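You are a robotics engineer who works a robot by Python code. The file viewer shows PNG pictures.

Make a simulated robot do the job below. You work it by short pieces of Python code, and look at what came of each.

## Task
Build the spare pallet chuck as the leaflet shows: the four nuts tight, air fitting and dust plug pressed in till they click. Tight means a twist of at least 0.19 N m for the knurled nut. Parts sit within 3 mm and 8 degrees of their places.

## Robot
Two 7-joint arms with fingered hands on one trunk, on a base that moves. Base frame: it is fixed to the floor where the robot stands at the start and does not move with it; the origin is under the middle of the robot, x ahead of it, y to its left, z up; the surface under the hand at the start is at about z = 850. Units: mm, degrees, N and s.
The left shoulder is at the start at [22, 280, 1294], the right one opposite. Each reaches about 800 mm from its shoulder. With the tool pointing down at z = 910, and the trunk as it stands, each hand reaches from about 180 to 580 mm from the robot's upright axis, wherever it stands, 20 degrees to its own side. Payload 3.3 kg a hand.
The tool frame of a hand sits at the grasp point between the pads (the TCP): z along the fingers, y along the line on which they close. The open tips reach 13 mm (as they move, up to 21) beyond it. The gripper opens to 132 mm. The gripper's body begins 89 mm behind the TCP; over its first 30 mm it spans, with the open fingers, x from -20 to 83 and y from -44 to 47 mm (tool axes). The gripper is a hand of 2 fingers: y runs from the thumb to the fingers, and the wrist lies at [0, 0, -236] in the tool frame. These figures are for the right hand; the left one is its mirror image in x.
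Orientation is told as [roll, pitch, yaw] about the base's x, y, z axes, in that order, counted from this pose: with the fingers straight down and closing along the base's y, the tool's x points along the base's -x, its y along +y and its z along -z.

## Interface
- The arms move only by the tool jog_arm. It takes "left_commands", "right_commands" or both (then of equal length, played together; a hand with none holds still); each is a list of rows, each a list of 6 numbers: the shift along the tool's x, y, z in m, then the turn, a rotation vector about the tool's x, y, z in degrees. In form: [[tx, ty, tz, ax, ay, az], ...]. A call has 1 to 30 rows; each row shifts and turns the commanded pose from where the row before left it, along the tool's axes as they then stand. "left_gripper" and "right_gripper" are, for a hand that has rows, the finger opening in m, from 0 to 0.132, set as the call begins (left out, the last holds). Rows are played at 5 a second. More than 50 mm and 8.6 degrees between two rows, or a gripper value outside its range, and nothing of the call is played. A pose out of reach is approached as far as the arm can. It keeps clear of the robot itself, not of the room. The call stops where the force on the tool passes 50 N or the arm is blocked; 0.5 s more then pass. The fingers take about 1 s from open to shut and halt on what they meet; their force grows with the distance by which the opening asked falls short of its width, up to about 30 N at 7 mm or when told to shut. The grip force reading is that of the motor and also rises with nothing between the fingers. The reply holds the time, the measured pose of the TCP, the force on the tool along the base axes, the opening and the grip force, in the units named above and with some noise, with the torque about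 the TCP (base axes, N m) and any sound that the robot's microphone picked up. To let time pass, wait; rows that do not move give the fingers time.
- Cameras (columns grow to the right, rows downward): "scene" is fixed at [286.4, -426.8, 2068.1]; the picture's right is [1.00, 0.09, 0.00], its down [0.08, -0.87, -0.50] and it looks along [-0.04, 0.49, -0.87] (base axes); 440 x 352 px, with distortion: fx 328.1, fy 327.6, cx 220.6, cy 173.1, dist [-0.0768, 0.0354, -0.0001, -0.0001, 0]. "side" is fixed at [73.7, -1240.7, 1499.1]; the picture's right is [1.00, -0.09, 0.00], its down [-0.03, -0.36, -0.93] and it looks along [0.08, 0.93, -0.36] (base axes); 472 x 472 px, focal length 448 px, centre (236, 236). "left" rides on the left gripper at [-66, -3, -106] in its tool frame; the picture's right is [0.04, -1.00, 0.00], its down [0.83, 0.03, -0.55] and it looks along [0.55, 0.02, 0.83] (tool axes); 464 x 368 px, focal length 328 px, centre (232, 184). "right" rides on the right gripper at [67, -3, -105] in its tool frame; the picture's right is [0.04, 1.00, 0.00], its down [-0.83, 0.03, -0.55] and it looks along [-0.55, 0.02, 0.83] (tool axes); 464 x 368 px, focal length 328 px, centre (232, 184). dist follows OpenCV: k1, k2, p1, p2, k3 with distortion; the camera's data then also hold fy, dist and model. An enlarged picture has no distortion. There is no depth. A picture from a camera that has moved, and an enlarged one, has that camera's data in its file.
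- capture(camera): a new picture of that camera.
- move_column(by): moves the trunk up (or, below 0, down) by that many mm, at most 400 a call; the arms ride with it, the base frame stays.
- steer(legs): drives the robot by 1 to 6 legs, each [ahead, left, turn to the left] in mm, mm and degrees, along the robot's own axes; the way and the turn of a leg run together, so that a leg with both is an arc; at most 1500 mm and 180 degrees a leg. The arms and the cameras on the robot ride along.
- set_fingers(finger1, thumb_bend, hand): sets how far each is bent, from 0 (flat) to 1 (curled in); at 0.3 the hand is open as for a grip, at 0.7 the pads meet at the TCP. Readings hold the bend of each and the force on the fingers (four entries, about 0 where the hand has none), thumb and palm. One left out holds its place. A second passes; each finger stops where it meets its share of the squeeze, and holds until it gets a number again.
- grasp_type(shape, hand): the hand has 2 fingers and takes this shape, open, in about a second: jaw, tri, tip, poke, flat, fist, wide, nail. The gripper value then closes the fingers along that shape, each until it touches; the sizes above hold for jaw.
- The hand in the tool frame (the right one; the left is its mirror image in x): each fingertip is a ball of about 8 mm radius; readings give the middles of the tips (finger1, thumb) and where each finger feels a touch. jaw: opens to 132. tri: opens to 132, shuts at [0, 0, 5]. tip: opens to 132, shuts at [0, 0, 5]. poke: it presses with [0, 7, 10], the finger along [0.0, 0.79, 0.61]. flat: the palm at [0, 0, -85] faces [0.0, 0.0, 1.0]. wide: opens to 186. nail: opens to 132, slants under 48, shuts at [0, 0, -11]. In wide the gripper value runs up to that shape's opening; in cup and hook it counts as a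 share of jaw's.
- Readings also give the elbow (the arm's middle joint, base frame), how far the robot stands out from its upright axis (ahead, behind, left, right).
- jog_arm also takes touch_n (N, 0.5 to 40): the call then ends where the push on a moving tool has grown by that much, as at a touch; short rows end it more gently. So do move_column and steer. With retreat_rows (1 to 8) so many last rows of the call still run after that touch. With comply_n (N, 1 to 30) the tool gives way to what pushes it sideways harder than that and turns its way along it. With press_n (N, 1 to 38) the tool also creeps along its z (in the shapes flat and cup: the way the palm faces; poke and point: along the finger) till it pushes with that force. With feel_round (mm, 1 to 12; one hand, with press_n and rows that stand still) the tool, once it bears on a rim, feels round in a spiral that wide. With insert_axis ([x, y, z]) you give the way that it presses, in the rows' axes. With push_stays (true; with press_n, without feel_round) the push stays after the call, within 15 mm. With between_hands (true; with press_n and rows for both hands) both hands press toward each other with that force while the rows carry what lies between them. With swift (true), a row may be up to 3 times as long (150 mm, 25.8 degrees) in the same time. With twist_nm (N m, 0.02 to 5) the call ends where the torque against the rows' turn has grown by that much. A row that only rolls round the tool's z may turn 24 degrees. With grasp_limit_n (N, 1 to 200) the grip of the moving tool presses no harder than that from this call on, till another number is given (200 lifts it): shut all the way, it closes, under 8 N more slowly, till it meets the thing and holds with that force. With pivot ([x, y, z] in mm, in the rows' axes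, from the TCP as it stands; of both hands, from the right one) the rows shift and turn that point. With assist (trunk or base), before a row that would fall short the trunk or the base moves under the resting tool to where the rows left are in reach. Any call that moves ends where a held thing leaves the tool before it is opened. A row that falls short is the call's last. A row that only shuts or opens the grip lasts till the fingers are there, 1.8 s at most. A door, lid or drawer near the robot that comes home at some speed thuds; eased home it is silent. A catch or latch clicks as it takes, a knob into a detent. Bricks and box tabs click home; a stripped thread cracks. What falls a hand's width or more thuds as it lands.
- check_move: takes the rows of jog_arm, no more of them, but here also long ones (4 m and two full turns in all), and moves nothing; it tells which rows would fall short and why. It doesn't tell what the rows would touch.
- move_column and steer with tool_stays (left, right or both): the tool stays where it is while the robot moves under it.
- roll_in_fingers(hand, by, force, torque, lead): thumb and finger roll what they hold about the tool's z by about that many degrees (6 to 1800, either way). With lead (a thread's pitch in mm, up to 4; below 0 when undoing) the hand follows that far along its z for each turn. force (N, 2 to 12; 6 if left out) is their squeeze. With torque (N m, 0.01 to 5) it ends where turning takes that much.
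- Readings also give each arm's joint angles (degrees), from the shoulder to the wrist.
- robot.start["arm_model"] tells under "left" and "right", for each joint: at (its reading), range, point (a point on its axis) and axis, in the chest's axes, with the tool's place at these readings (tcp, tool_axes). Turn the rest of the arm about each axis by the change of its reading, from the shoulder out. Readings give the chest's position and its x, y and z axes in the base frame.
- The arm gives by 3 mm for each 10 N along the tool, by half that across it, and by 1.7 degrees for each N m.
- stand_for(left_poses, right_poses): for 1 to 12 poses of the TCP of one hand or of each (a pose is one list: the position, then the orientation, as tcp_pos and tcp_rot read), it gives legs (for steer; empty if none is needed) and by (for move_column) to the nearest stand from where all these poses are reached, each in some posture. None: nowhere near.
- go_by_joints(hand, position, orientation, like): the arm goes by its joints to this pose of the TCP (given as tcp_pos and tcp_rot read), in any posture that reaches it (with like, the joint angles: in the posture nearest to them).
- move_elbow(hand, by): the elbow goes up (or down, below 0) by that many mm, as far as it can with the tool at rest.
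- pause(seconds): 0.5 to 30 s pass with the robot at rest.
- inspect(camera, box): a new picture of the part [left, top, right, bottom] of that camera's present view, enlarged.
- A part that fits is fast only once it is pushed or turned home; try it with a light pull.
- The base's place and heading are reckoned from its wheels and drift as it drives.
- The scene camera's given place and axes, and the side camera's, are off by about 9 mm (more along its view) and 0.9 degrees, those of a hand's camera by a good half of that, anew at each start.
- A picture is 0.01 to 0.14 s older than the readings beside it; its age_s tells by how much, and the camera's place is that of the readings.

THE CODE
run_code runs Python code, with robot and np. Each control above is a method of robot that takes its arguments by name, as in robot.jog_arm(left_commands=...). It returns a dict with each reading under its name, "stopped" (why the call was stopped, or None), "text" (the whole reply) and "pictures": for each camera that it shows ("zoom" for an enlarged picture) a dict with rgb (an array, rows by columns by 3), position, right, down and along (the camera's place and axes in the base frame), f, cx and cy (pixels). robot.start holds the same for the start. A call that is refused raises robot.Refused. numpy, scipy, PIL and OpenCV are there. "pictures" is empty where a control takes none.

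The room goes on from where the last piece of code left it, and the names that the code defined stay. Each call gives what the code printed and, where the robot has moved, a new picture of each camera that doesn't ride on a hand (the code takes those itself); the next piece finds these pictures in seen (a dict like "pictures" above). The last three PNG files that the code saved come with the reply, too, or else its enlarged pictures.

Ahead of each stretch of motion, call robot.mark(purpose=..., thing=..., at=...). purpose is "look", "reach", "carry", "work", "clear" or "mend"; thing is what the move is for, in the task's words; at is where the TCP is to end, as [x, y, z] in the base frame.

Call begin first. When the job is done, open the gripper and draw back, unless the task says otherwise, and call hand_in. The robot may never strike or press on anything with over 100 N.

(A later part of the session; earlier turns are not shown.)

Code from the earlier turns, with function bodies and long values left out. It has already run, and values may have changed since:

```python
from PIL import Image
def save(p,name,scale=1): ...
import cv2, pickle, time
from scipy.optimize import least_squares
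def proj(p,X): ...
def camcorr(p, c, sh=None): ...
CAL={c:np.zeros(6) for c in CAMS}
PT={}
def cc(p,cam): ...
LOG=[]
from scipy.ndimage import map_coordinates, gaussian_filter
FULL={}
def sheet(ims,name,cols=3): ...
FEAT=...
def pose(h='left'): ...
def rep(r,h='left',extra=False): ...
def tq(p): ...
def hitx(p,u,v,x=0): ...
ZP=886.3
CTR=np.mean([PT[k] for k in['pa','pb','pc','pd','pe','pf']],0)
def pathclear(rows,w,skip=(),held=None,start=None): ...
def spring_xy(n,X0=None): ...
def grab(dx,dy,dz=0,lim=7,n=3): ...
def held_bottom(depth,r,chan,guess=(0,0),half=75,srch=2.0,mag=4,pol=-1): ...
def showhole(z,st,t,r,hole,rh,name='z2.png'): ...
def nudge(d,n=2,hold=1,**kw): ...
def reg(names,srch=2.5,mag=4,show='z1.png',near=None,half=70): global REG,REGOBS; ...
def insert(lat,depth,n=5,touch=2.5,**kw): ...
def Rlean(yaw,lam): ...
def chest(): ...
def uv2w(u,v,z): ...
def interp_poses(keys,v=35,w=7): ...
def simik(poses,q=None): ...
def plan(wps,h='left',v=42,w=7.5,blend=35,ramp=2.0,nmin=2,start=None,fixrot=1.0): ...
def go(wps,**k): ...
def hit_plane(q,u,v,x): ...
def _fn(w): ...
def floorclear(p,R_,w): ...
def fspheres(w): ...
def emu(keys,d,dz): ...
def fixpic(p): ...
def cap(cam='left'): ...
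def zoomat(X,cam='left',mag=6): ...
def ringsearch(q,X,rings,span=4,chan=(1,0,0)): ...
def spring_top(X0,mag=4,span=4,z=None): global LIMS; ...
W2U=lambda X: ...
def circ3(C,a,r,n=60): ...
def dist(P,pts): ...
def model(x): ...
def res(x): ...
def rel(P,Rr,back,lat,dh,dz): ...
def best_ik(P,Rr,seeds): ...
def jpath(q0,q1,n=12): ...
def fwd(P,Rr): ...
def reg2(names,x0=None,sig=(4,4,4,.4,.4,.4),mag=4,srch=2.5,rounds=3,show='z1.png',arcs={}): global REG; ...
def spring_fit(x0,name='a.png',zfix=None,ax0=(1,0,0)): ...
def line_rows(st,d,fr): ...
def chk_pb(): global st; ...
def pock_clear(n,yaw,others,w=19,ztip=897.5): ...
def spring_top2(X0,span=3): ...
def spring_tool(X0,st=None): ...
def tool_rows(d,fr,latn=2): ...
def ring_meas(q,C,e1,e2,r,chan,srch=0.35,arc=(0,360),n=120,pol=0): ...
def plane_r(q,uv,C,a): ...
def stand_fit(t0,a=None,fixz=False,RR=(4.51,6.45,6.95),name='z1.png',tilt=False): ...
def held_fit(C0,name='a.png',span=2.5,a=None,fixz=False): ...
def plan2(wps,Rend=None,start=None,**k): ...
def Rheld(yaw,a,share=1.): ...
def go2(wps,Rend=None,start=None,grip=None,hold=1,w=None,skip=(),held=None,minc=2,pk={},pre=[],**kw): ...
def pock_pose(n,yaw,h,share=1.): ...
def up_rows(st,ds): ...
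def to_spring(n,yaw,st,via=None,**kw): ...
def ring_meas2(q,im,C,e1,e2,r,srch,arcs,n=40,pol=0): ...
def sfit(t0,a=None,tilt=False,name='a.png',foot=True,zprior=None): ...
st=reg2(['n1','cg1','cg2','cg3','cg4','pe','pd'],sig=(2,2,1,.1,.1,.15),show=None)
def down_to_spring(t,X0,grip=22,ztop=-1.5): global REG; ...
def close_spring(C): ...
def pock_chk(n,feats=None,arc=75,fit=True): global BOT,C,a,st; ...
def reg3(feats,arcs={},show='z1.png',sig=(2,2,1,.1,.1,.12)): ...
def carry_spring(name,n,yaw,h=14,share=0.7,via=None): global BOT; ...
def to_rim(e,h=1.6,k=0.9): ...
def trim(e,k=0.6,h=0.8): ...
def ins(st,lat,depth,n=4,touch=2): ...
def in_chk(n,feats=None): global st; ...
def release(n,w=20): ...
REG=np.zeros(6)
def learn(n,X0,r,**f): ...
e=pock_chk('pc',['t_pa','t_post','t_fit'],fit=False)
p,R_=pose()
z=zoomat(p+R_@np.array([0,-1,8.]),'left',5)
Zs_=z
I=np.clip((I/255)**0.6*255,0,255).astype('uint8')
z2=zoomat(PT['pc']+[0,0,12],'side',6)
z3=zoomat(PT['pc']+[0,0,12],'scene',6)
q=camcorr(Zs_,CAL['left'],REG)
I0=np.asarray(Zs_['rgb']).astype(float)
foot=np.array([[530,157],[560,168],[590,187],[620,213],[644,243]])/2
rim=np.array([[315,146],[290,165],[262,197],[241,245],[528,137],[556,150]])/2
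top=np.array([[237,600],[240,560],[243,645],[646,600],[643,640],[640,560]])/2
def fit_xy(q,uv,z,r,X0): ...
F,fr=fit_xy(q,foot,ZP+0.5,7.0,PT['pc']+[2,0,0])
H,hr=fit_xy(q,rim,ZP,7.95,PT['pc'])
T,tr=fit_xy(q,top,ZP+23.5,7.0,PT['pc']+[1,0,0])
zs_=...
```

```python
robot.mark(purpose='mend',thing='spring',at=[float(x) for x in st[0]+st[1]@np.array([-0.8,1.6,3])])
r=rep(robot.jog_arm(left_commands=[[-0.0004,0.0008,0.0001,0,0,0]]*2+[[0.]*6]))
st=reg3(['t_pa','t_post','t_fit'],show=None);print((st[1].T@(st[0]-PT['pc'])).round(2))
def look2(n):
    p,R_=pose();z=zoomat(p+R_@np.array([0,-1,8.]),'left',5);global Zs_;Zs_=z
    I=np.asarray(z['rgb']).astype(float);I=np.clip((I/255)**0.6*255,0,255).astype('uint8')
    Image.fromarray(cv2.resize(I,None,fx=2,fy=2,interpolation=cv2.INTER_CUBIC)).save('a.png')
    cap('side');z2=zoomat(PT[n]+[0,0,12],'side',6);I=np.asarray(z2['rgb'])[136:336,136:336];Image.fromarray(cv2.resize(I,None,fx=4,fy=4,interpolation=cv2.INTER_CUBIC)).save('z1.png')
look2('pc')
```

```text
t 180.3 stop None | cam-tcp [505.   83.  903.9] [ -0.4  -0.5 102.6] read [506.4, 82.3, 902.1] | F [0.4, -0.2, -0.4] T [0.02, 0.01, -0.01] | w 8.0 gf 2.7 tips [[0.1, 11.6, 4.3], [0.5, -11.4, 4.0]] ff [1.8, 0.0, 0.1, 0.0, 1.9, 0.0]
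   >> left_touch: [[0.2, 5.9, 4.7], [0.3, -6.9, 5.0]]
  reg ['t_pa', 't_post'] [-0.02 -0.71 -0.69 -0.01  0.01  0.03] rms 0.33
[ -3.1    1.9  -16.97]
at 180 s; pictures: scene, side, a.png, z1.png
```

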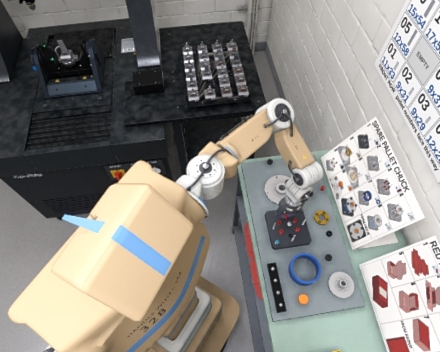

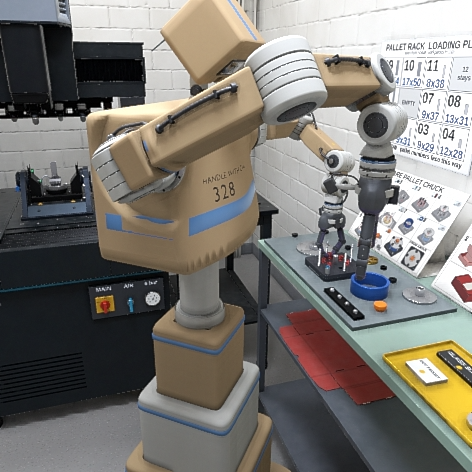

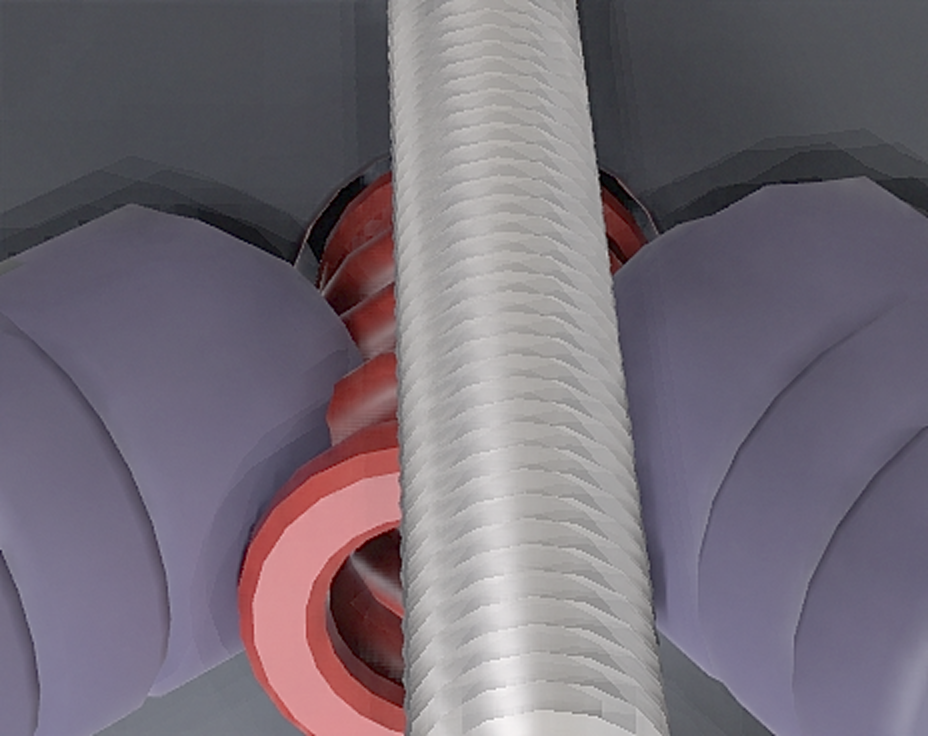

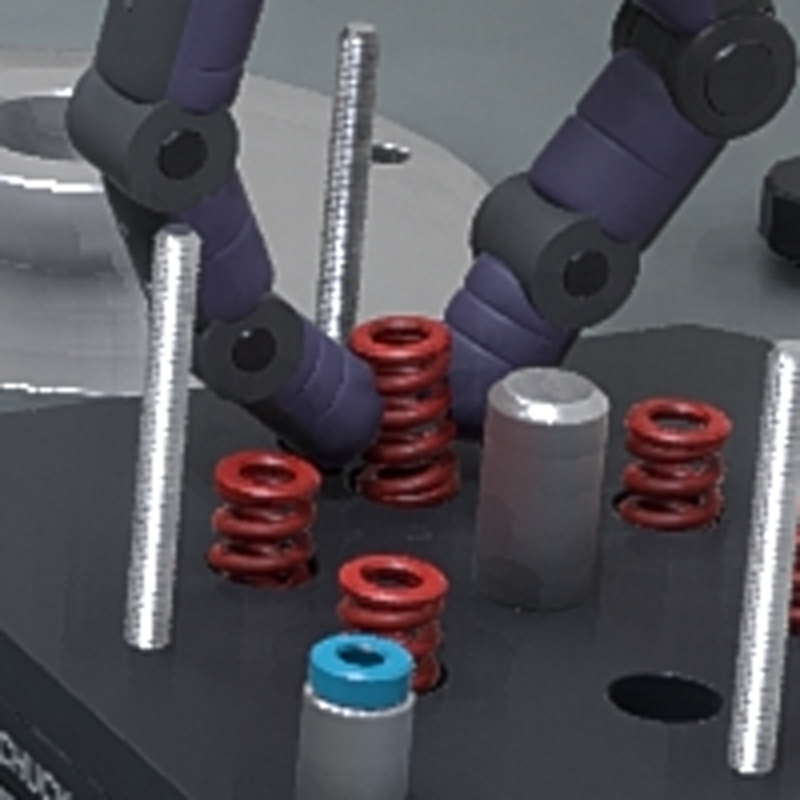

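```python
r=rep(robot.jog_arm(left_commands=[[0,0,0.001,0,0,0]]*3,touch_n=1.5))
st=reg3(['t_pa','t_post','t_fit'],show=None);print((st[1].T@(st[0]-PT['pc'])).round(2));look2('pc')
```

```text
t 181.2 stop None | cam-tcp [505.   82.9 900.9] [ -0.3  -0.5 102.7] read [505.1, 84.5, 899.2] | F [1.3, 0.4, 0.6] T [0.0, 0.02, -0.02] | w 8.0 gf 2.7 tips [[0.1, 11.6, 4.3], [0.5, -11.4, 4.0]] ff [1.7, 0.0, 0.0, 0.0, 1.7, 0.0]
   >> left_touch: [[-0.7, 5.4, 4.9], [-0.6, -7.0, 5.2]]
  reg ['t_pa', 't_post'] [-0.12 -0.01 -0.35 -0.01  0.01  0.02] rms 0.19
[ -3.67   1.89 -14.22]
at 181 s; pictures: scene, side, a.png, z1.png
```

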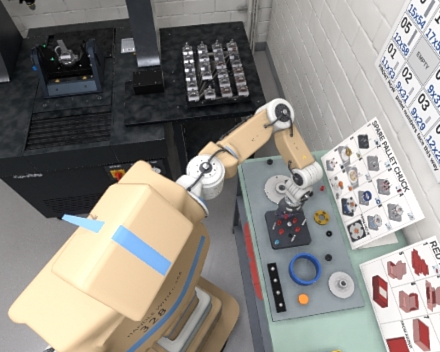

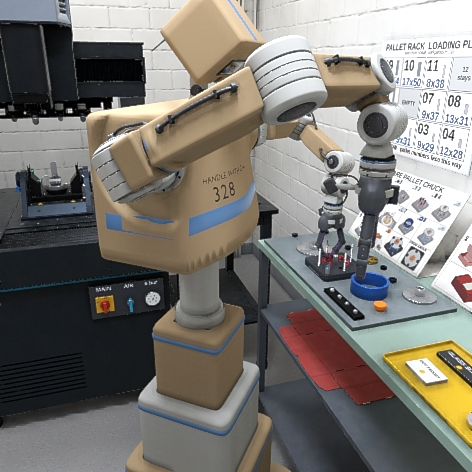

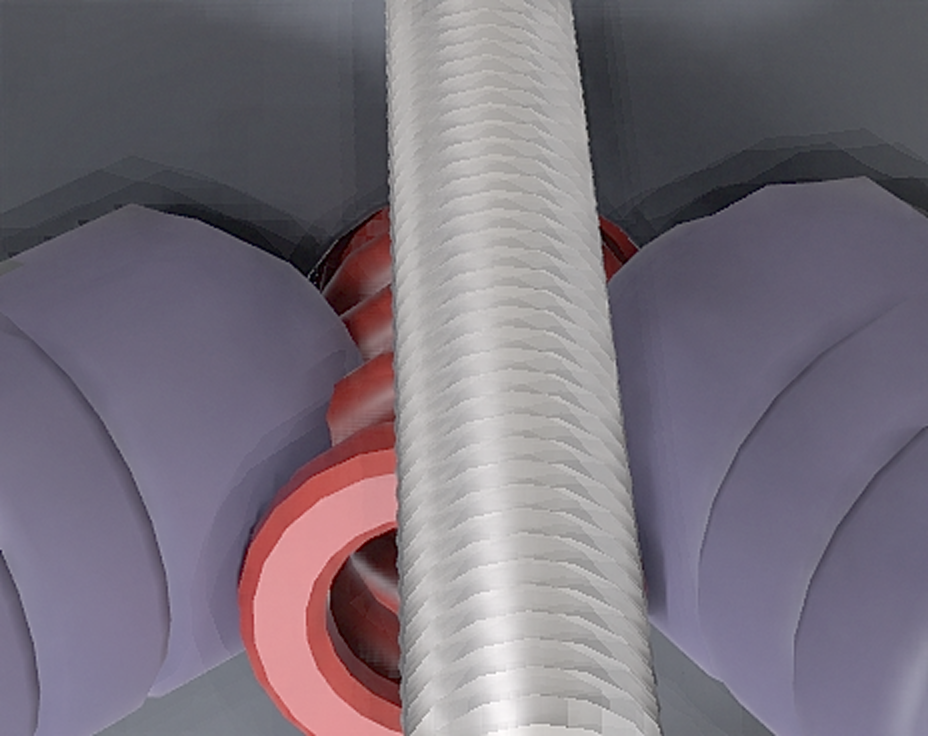

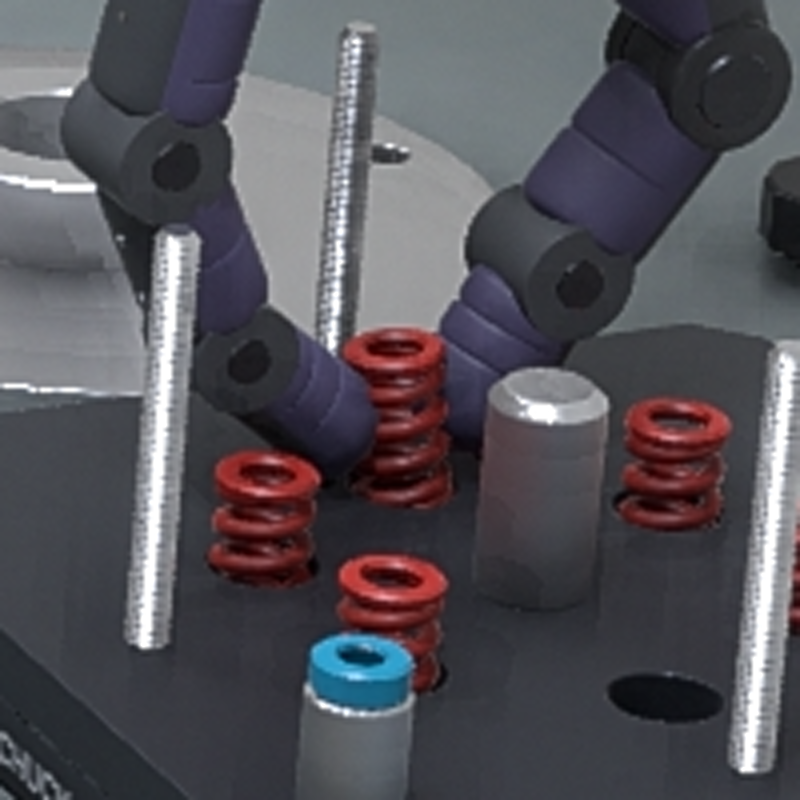

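```python
release('pc',20);look2('pc')
```

```text
t 182.2 stop None | cam-tcp [505.   82.9 901.1] [ -0.4  -0.4 102.7] read [505.0, 84.5, 899.3] | F [0.1, -0.1, 0.1] T [0.04, -0.04, 0.03] | w 19.9 gf 0.1 tips [[-0.3, 17.9, 4.6], [0.1, -18.7, 5.8]] ff [0.1, 0.1, 0.0, 0.1, 0.0, 0.0]
   >> left_mean force: [0.09, 0.27, -0.16]
at 182 s; pictures: scene, side, z2.png, a.png, z1.png
```

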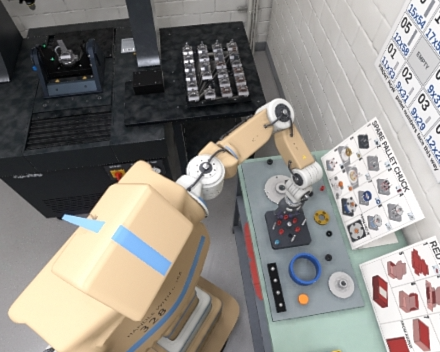

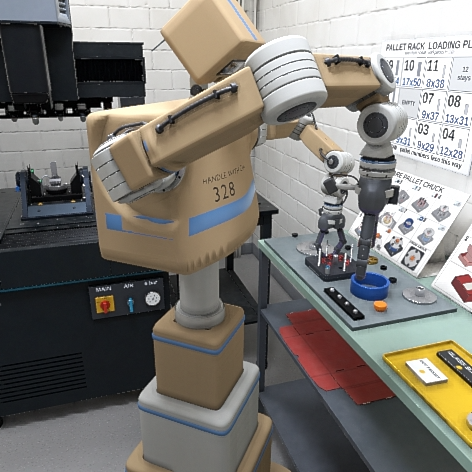

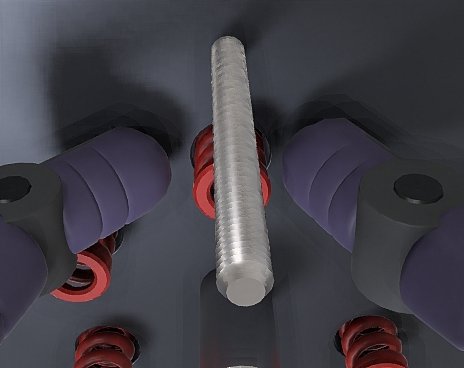

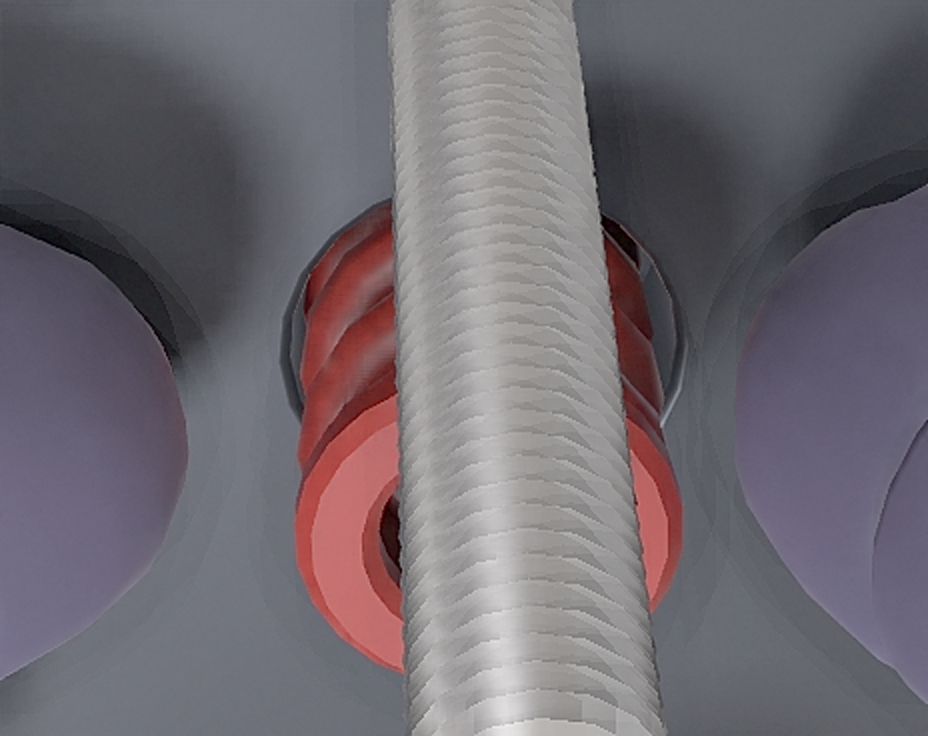

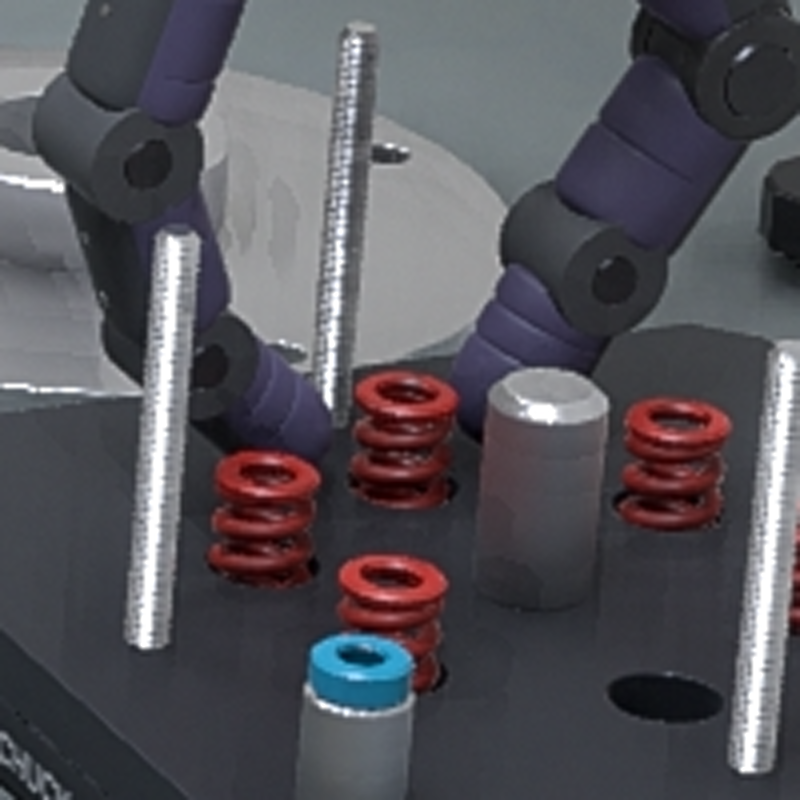

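```python
PT['sp5']=np.r_[PT['sp5'][:2],888.2]
r=to_spring('sp5',104,st,minc=0.5)
REG=np.zeros(6);X5,t=spring_tool(PT['sp5']);C,a=sfit(t)
```

```text
t 185.7 stop None | cam-tcp [662.3 230.4 907.6] [ -0.2  -0.2 104. ] read [664.0, 230.2, 903.5] | F [0.0, -0.4, 0.2] T [0.02, -0.01, -0.01] | w 20.0 gf 0.1 tips [[-0.3, 17.9, 4.6], [0.1, -18.7, 5.8]] ff [0.0, 0.1, 0.0, 0.0, 0.0, 0.0]
   rows 13 clear (2.1, 'plate', 0) err [-0.4  2.3  4.6] q [74.8, 56.7, -130.6, 23.5, -52.1, 41.9, -63.6]
  spring top [663.08 228.54 888.2 ] d [-0.07  0.81  0.  ] score 0.81
  in tool [ 2.07 -0.22 19.35]
  spring top in tool [ 1.43 -0.22 18.46] tilt [0.2 0.2] foot [ 1.51 -0.14 42.46] ri 3.989 n [79, 40, 40, 40] med 0.031
at 186 s; pictures: scene, side, z1.png, a.png
```

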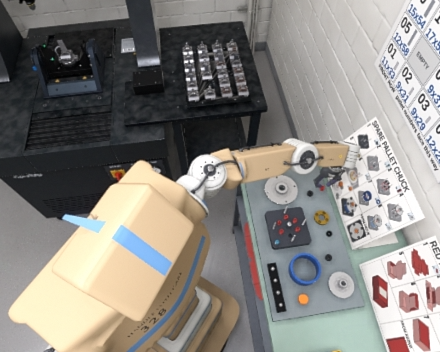

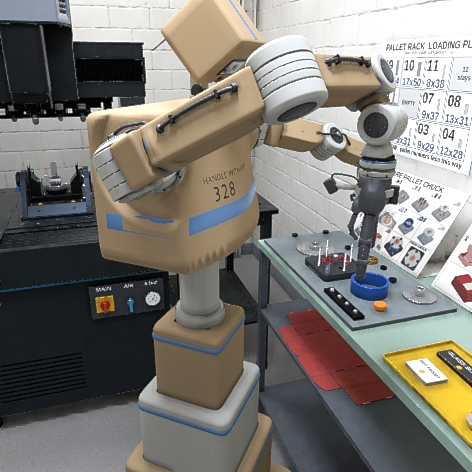

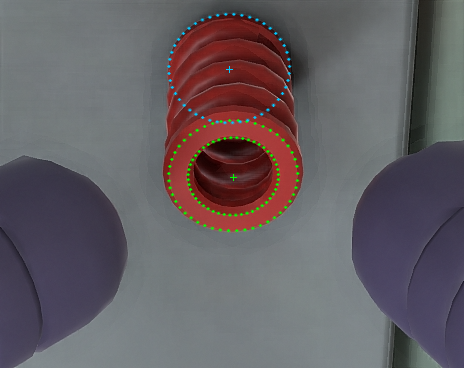

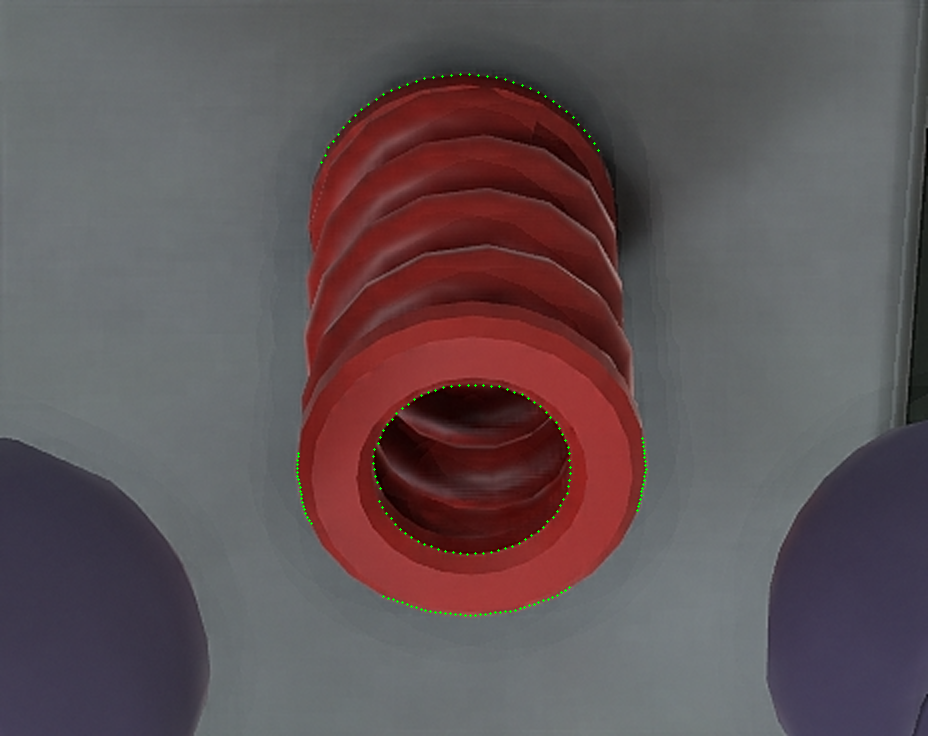

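```python
r=rep(robot.jog_arm(left_commands=tool_rows([0.9,0,4],[1,1],2)+[[0.]*6],left_gripper=0.023))
REG=np.zeros(6);X,t=spring_tool(X5);C,a=sfit(t,name='z2.png')
if abs(C[0]-0.55)<0.9 and abs(C[1]+0.3)<1.5:
    r=rep(robot.move_column(by=-float(C[2]+1.3)));print(r['chest position'],r['left_joint angles'])
    X,t=spring_tool(X5);C,a=sfit(t)
```

```text
t 186.4 stop None | cam-tcp [661.1 228.3 902.2] [ -0.1  -0.1 104. ] read [663.1, 228.6, 900.0] | F [0.3, 0.8, 0.1] T [0.01, 0.0, -0.01] | w 22.5 gf 0.0 tips [[0.0, 19.2, 4.9], [0.2, -20.3, 4.8]] ff [0.0, 0.0, 0.1, 0.1, 0.0, 0.1]
  spring top [661.77 227.81 888.2 ] d [-1.31 -0.73  0.  ] score 0.78
  in tool [ 0.73 -0.55 14.04]
  spring top in tool [ 0.47 -0.56 13.77] tilt [0.1 0.1] foot [ 0.53 -0.53 37.77] ri 3.993 n [78, 40, 40, 40] med 0.040
t 187.3 stop None | cam-tcp [662.4 227.4 885.6] [ -0.2  -0.2 104. ] read [664.5, 229.0, 883.0] | F [-0.1, 0.4, 0.2] T [0.0, -0.02, 0.03] | w 22.6 gf 0.0 tips [[0.0, 19.2, 4.9], [0.2, -20.3, 4.8]] ff [0.0, 0.0, 0.0, 0.0, 0.0, 0.0]
[78.1, -252.1, 1315.5] [75.2, 57.0, -132.9, 25.7, -48.7, 42.1, -59.9]
  spring top [662.06 227.93 888.2 ] d [-1.02 -0.61  0.  ] score 0.82
  in tool [-0.63  0.19 -2.61]
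  spring top in tool [-0.6   0.2  -2.44] tilt [0.2 0.2] foot [-0.53  0.29 21.56] ri 4.000 n [80, 40, 40, 40] med 0.025
at 187 s; pictures: scene, side, z2.png, z1.png, a.png
```

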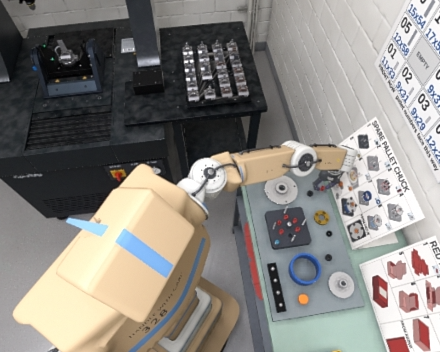

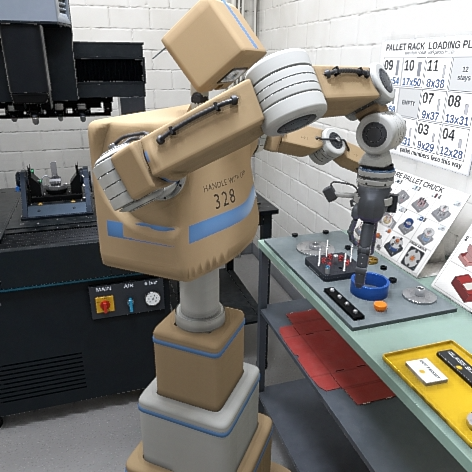

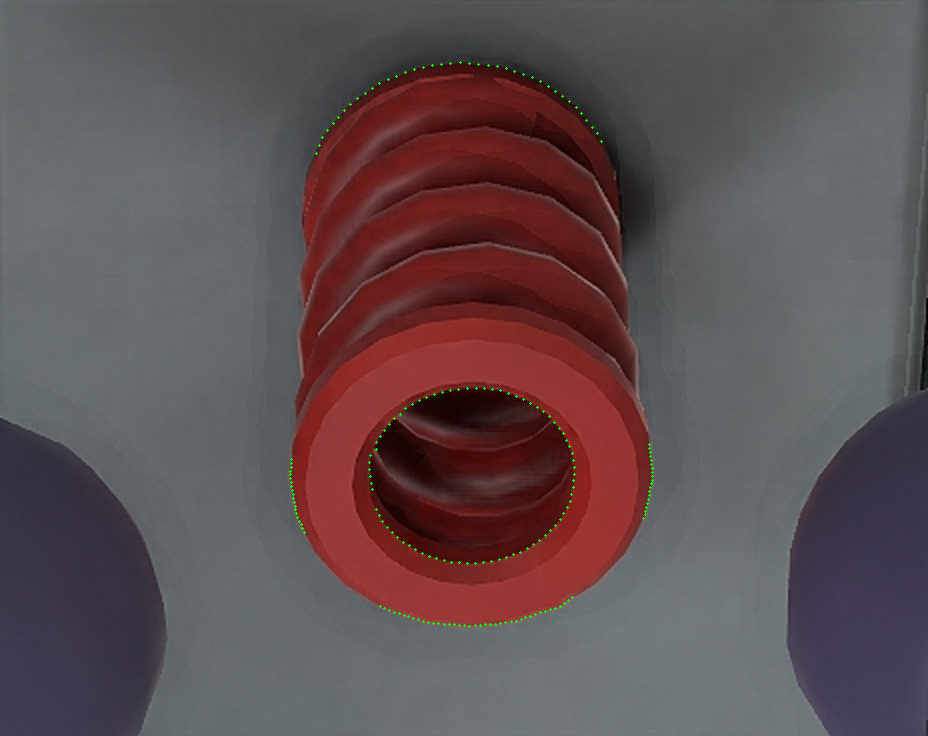

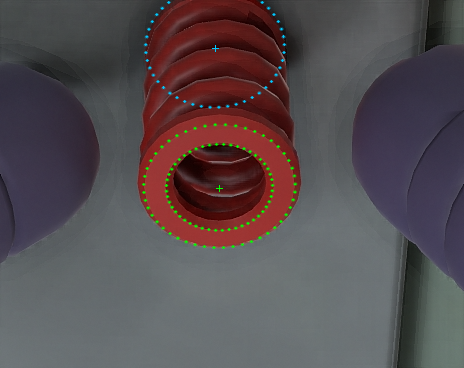

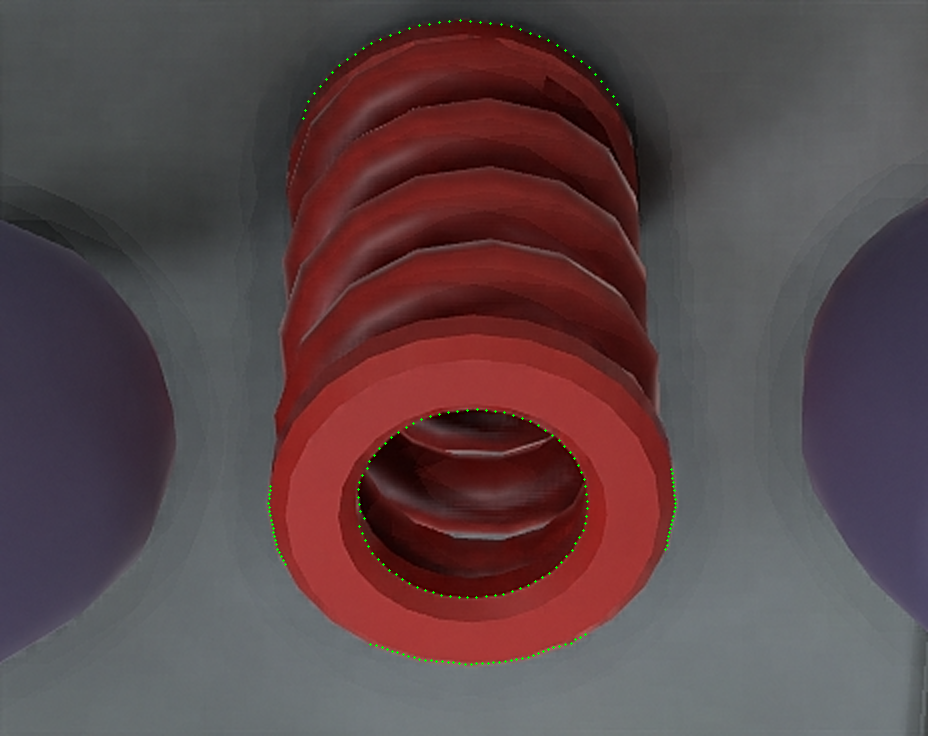

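```python
r=rep(robot.jog_arm(left_commands=[[-0.0007,0.0002,-0.0005,0,0,0]]+[[0.]*6]))
X,t=spring_tool(X5);C,a=sfit(t)
if abs(C[0]-0.5)<0.7 and abs(C[1]+0.3)<1.4: C,a=close_spring(C+[0,-0.7,0])
```

```text
t 187.8 stop None | cam-tcp [662.6 227.9 885.5] [ -0.1  -0.2 104.1] read [662.4, 230.0, 882.7] | F [0.1, 0.2, 0.4] T [-0.02, 0.03, 0.02] | w 22.6 gf 0.0 tips [[0.0, 19.2, 4.9], [0.2, -20.3, 4.8]] ff [0.1, 0.0, 0.0, 0.1, 0.0, 0.1]
  spring top [663.06 227.31 888.2 ] d [-0.02 -1.23  0.  ] score 0.82
  in tool [ 0.72 -0.29 -2.67]
  spring top in tool [ 0.27 -0.3  -3.14] tilt [0.2 0.1] foot [ 0.37 -0.24 20.86] ri 4.001 n [77, 40, 40, 40] med 0.024
t 189.2 stop None | cam-tcp [662.7 227.7 885.4] [ -0.1  -0.2 104. ] read [662.4, 229.8, 882.6] | F [1.1, 0.0, 0.5] T [0.03, 0.02, -0.02] | w 8.6 gf 2.5 tips [[0.4, 12.8, 5.5], [0.1, -13.3, 4.5]] ff [3.1, 0.1, 0.0, 0.1, 3.2, 0.0]
   >> left_mean force: [0.06, 0.28, 0.03]
   >> left_touch: [[1.1, 7.2, 5.7], [-1.0, -6.4, 4.7]]
  spring top in tool [-0.14 -0.01 -3.77] tilt [ 0.7 -0.7] foot [ 0.14 -0.29 20.23] ri 3.966 n [79, 40, 40, 40] med 0.016
at 189 s; pictures: scene, side, z1.png, a.png
```

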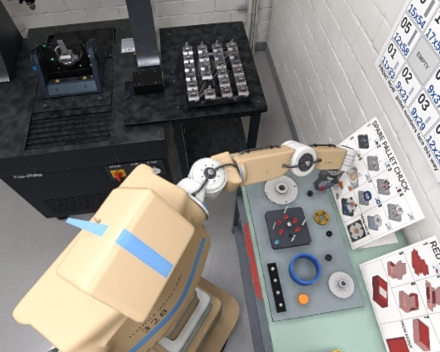

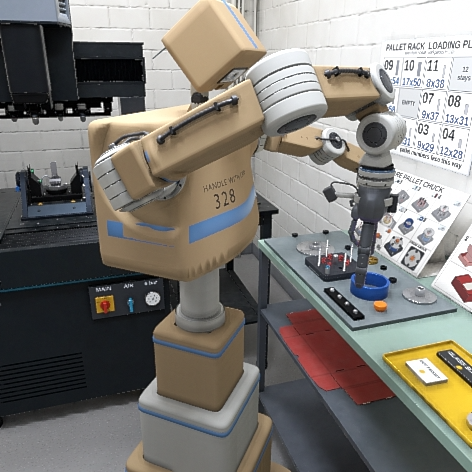

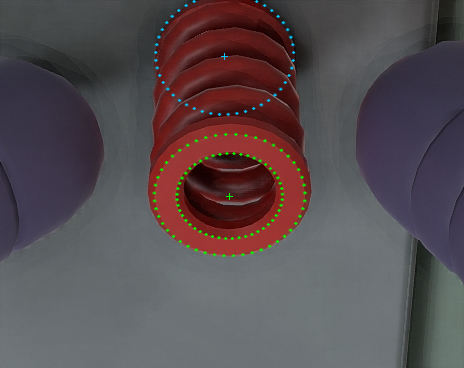

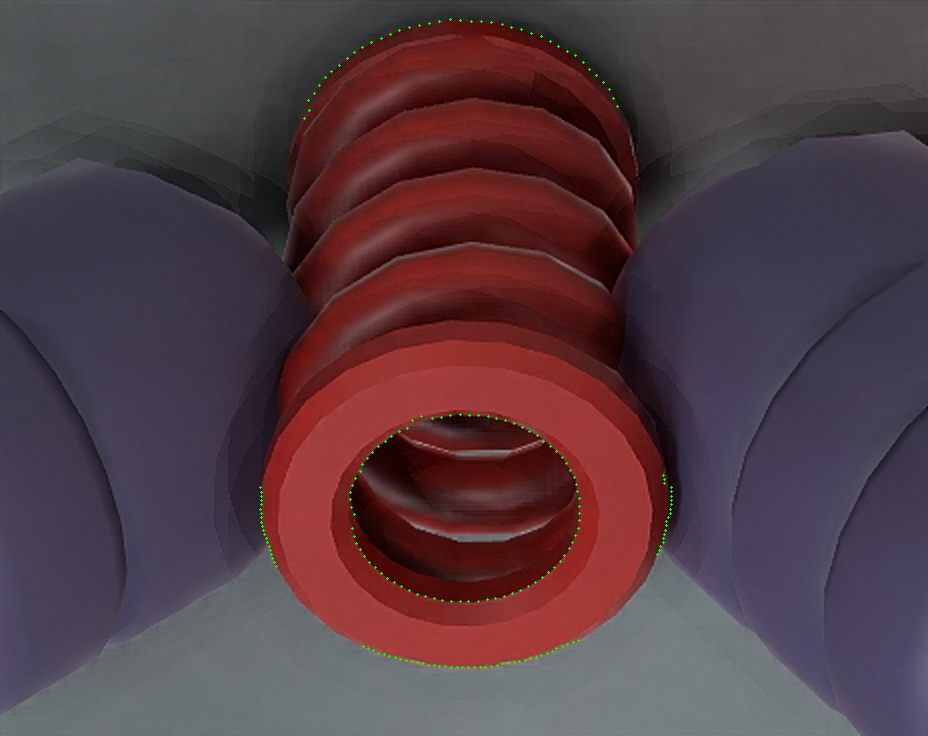

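```python
def rerange(C,a,ztop):
    o=tq(FULL['left'])['position'];F=C+24*a;C2=o+(C-o)*(ztop-o[2])/(C[2]-o[2]);F2=o+(F-o)*(ztop+24*a[2]-o[2])/(F[2]-o[2]);return C2,(F2-C2)/np.linalg.norm(F2-C2)
C,a=rerange(C,a,-3.2)
r=carry_spring('sp5','pf',102.5,h=19)
C,a=sfit(C,a=a,tilt=True,name='z2.png');C,a=rerange(C,a,-3.2);BOT=C+24*a;print(BOT)
e=pock_chk('pf',['pf','t_pa','t_post','sL','t_fit'],fit=False);save(FULL['left'],'z2.png',2)
```

```text
t 192.9 stop None | cam-tcp [521.3  12.2 924.6] [  0.4  -0.  102.4] read [522.0, 13.4, 923.2] | F [0.7, 0.4, -0.4] T [0.02, -0.02, 0.0] | w 8.1 gf 2.2 tips [[0.4, 12.8, 5.5], [0.1, -13.3, 4.5]] ff [3.1, 0.0, 0.0, 0.0, 3.2, 0.0]
   >> left_touch: [[0.4, 7.5, 4.8], [0.4, -5.6, 5.1]]
   rows 14 clear (11.7, 'sF', 8) err [-1.6  2.4 -1.5] q [90.3, 73.8, -112.5, 113.8, -69.3, -8.8, -12.0]
  spring top in tool [-0.03  0.17 -3.6 ] tilt [ 0.7 -1.6] foot [ 0.27 -0.5  20.39] ri 3.959 n [80, 40, 40, 40] med 0.025
[ 0.50542565 -0.49951729 20.78935208]
  reg [] [0. 0. 0. 0. 0. 0.] rms 0.00
  foot-hole world [-1.34  2.33 17.54] tool [ -2.56   0.93 -17.53] axis [ 0.023 -0.005 -1.   ]
at 193 s; pictures: scene, side, a.png, z2.png
```

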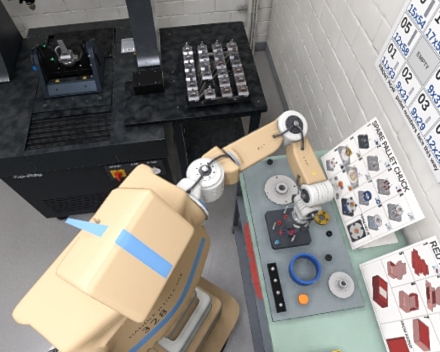

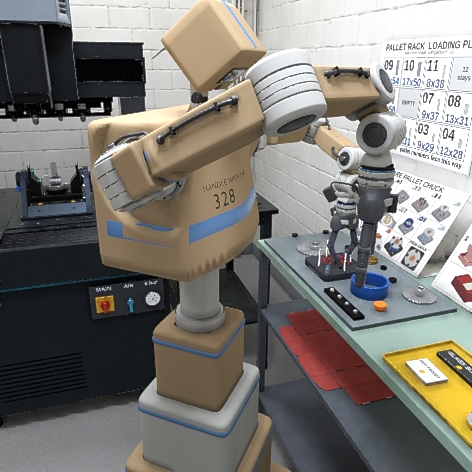

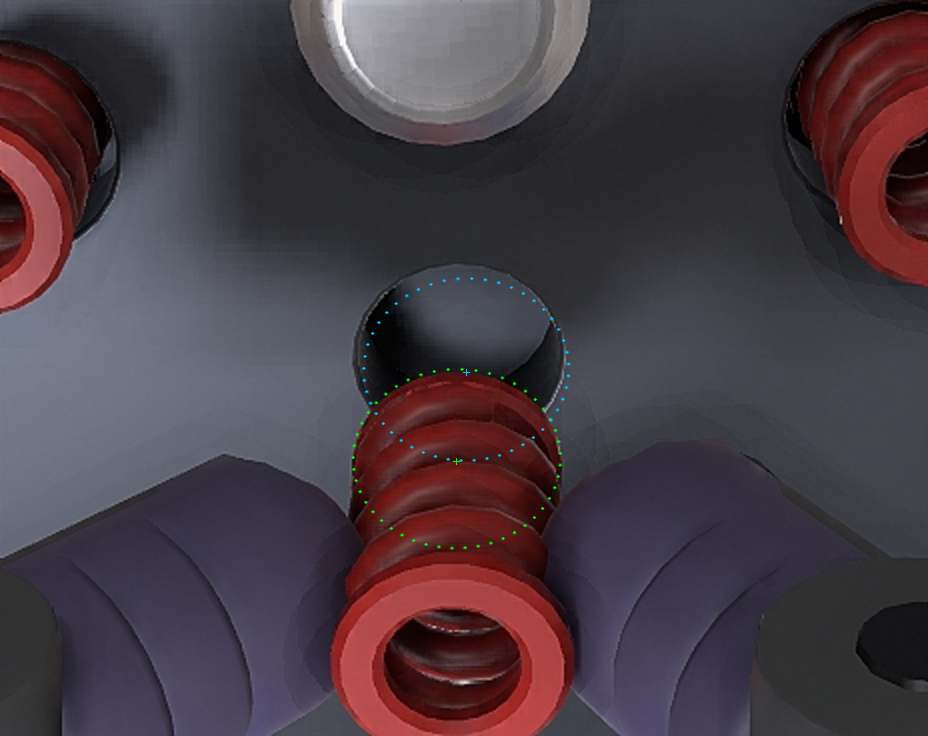

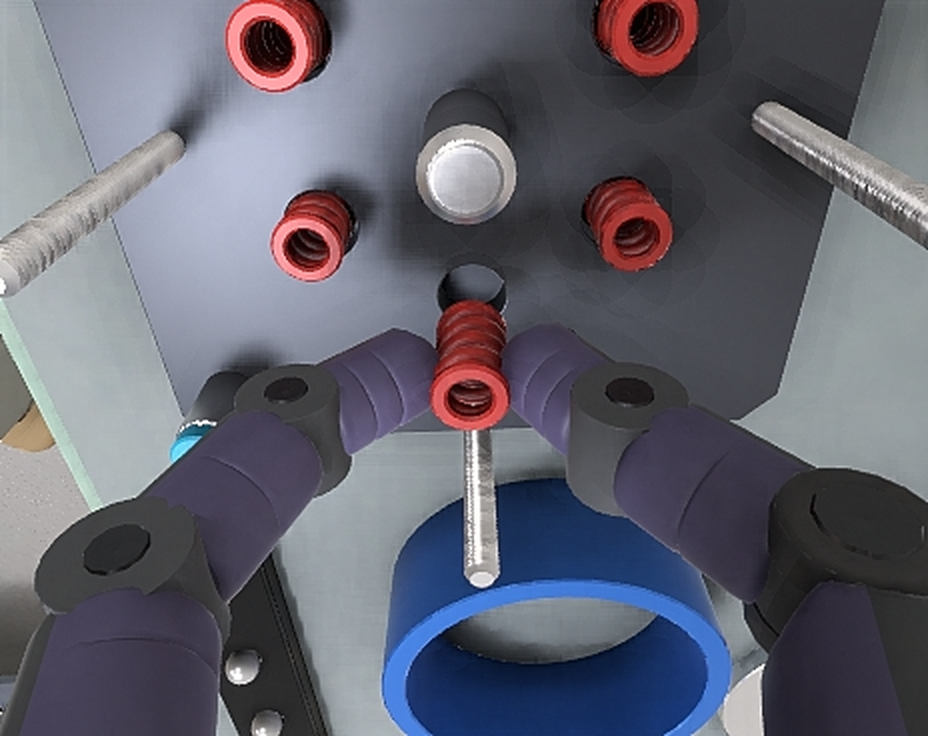

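```python
FEAT['pf']={'r':7.95,'pol':0};PT['postc']=np.r_[CTR[:2],PT['post'][2]-1.6];FEAT['postc']={'r':8.0,'srch':1.0,'pol':-1}
FEAT['t_pa']['srch']=1.2
st=reg2(['pf','t_pa','postc','sR','sN','sF'],x0=[0.68,-0.98,0,0,0,0],sig=(2,2,1,.1,.1,.12),srch=1.2,arcs={'pf':(10,195)})
e=st[0]+st[1]@BOT-PT['pf'];print(e.round(2));z=zoomat(PT['pf'],'left',3);showhole(z,st,BOT,7,PT['pf'],7.95,'a.png')
ims=[learn('t_'+n,np.r_[PT[n][:2],899.7],4.0,srch=1.2,pol=1,chan=(1,0,0)) for n in ('pe','pb','pd')];sheet(ims,'z2.png',3)
print([(n,(PT['t_'+n]-PT[n]).round(2)) for n in ('pa','pe','pb','pd')])
```

```text
reg ['pf', 'postc', 'sR'] [ 0.59 -0.95 -0.13  0.03 -0.09 -0.08] rms 0.53
[-0.65  1.42 17.39]
t_pe [550.27  34.02 899.7 ] r 3.96 e 0.012
t_pb [480.72  55.69 899.7 ] r 3.96 e 0.007
t_pd [542.08  68.92 899.7 ] r 3.96 e 0.010
[('pa', array([-0.57,  0.72, 13.41])), ('pe', array([ 0.53,  0.24, 13.42])), ('pb', array([-0.17,  0.15, 13.41])), ('pd', array([ 0.08, -0.12, 13.41]))]
at 193 s; pictures: z1.png, a.png, z2.png
```

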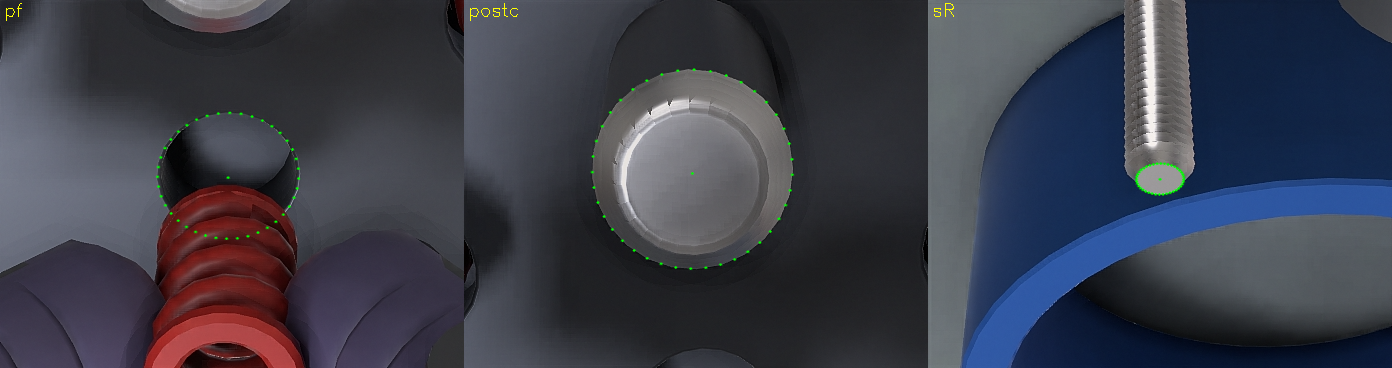

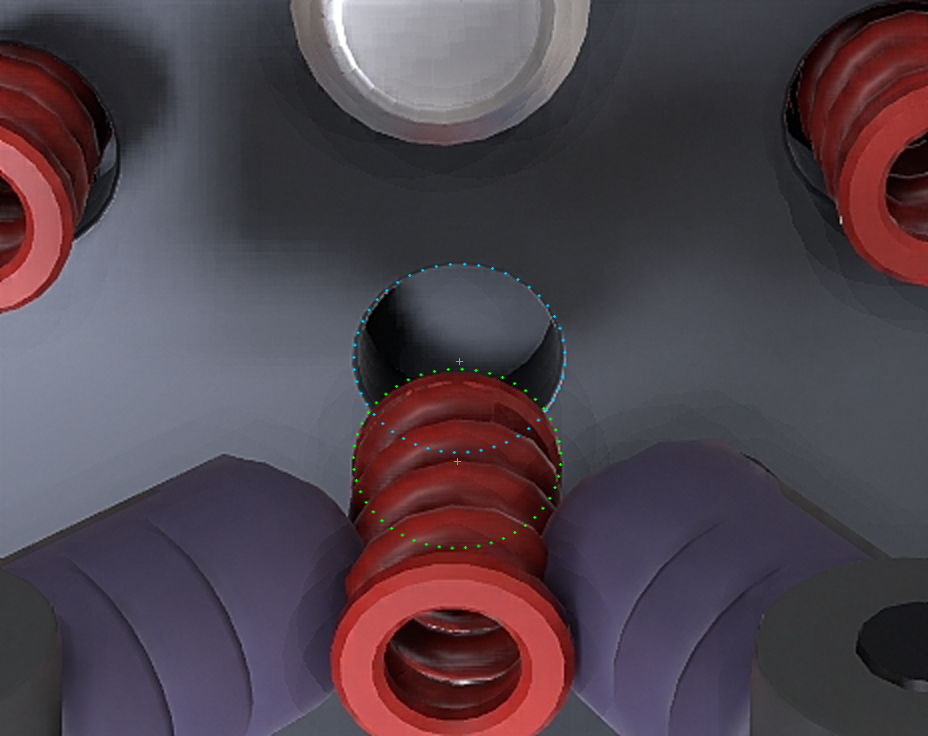

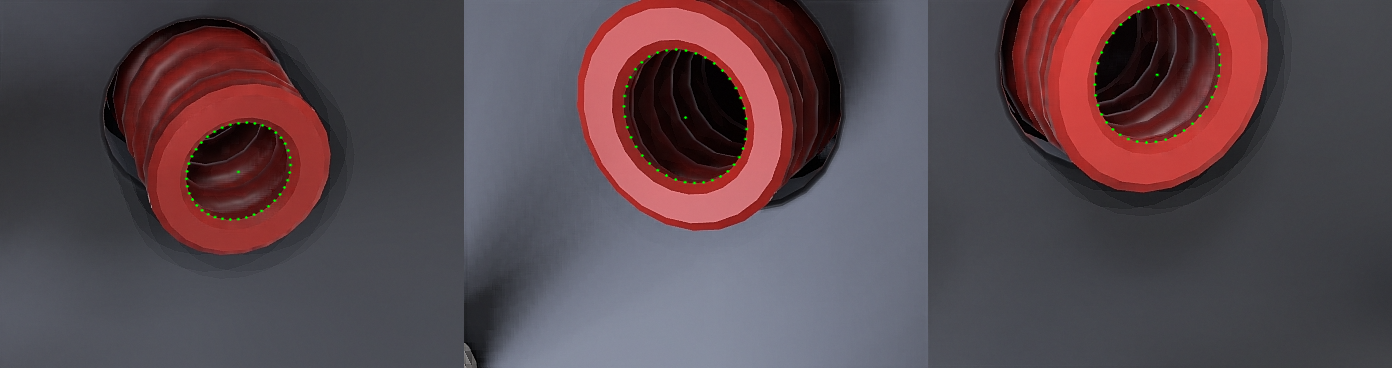

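```python
learn('t_pa',np.r_[PT['pa'][:2],899.7],4.0,srch=1.5,pol=1,chan=(1,0,0))
def coarse(n,rings=((3.97,1),),chan=(1,0,0),span=4):
    z=zoomat(PT[n],'left',3);X,s=ringsearch(cc(z,'left'),PT[n],rings,span,chan);return np.r_[(PT[n]-X)[:2],0,0,0,0]
def chk_pf():
    global st
    st=reg2(['pf','t_pa','t_pe','t_pb','t_pd','postc','sR'],x0=coarse('t_pe'),sig=(2,2,1,.1,.1,.12),srch=1.2,arcs={'pf':(25,180)},show=None)
    e=st[0]+st[1]@BOT-PT['pf'];print('  foot-hole',e.round(2),'tool',(st[1].T@e).round(2));z=zoomat(PT['pf'],'left',3);showhole(z,st,BOT,7,PT['pf'],7.95,'a.png');return e
def slant(e,h,k=0.9,fr=(2,3,2),hold=1,**kw):
    d=np.array([-k*e[0],-k*e[1],h-e[2]]);fr=np.array(fr,float)/sum(fr)
    r=rep(robot.jog_arm(left_commands=[[float(x) for x in np.r_[st[1].T@d*f/1000,0,0,0]] for f in fr]+[[0.]*6]*hold,**kw));return r
slant(e,7.5);e=chk_pf();slant(e,1.5,fr=(1,1));e=chk_pf()
```

```text
t_pa [488.04  20.63 899.7 ] r 4.41 e 0.057
t 193.9 stop None | cam-tcp [523.8   8.  915.3] [  0.4   0.  102.4] read [523.5, 10.6, 913.2] | F [0.0, 0.3, 0.3] T [-0.02, -0.01, 0.05] | w 8.1 gf 2.5 tips [[0.4, 12.8, 5.5], [0.1, -13.3, 4.5]] ff [3.1, 0.0, 0.1, 0.0, 3.2, 0.0]
   >> left_touch: [[-1.1, 6.7, 5.1], [0.1, -4.9, 4.7]]
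  reg ['t_pa', 't_pe', 't_pb', 't_pd', 'postc', 'sR'] [-0.34  0.02 -0.63  0.02 -0.08 -0.07] rms 0.67
  foot-hole [ 0.87 -1.84  7.6 ] tool [ 1.98 -0.42 -7.61]
t 194.5 stop None | cam-tcp [521.9  10.  910.1] [  0.4  -0.  102.4] read [523.1, 12.7, 907.7] | F [-0.1, -1.0, -0.1] T [-0.02, -0.01, -0.02] | w 8.1 gf 2.6 tips [[0.4, 12.8, 5.5], [0.1, -13.3, 4.5]] ff [3.2, 0.1, 0.0, 0.1, 3.2, 0.0]
   >> left_touch: [[0.1, 7.4, 4.3], [0.4, -6.5, 5.3]]
  reg ['pf', 't_pa', 't_pe', 't_pb', 't_pd', 'postc', 'sR'] [ 0.23 -0.27 -1.28  0.06 -0.1  -0.1 ] rms 1.18
  foot-hole [-0.4   0.03  1.67] tool [-0.12  0.39 -1.67]
at 195 s; pictures: scene, side, a.png
```

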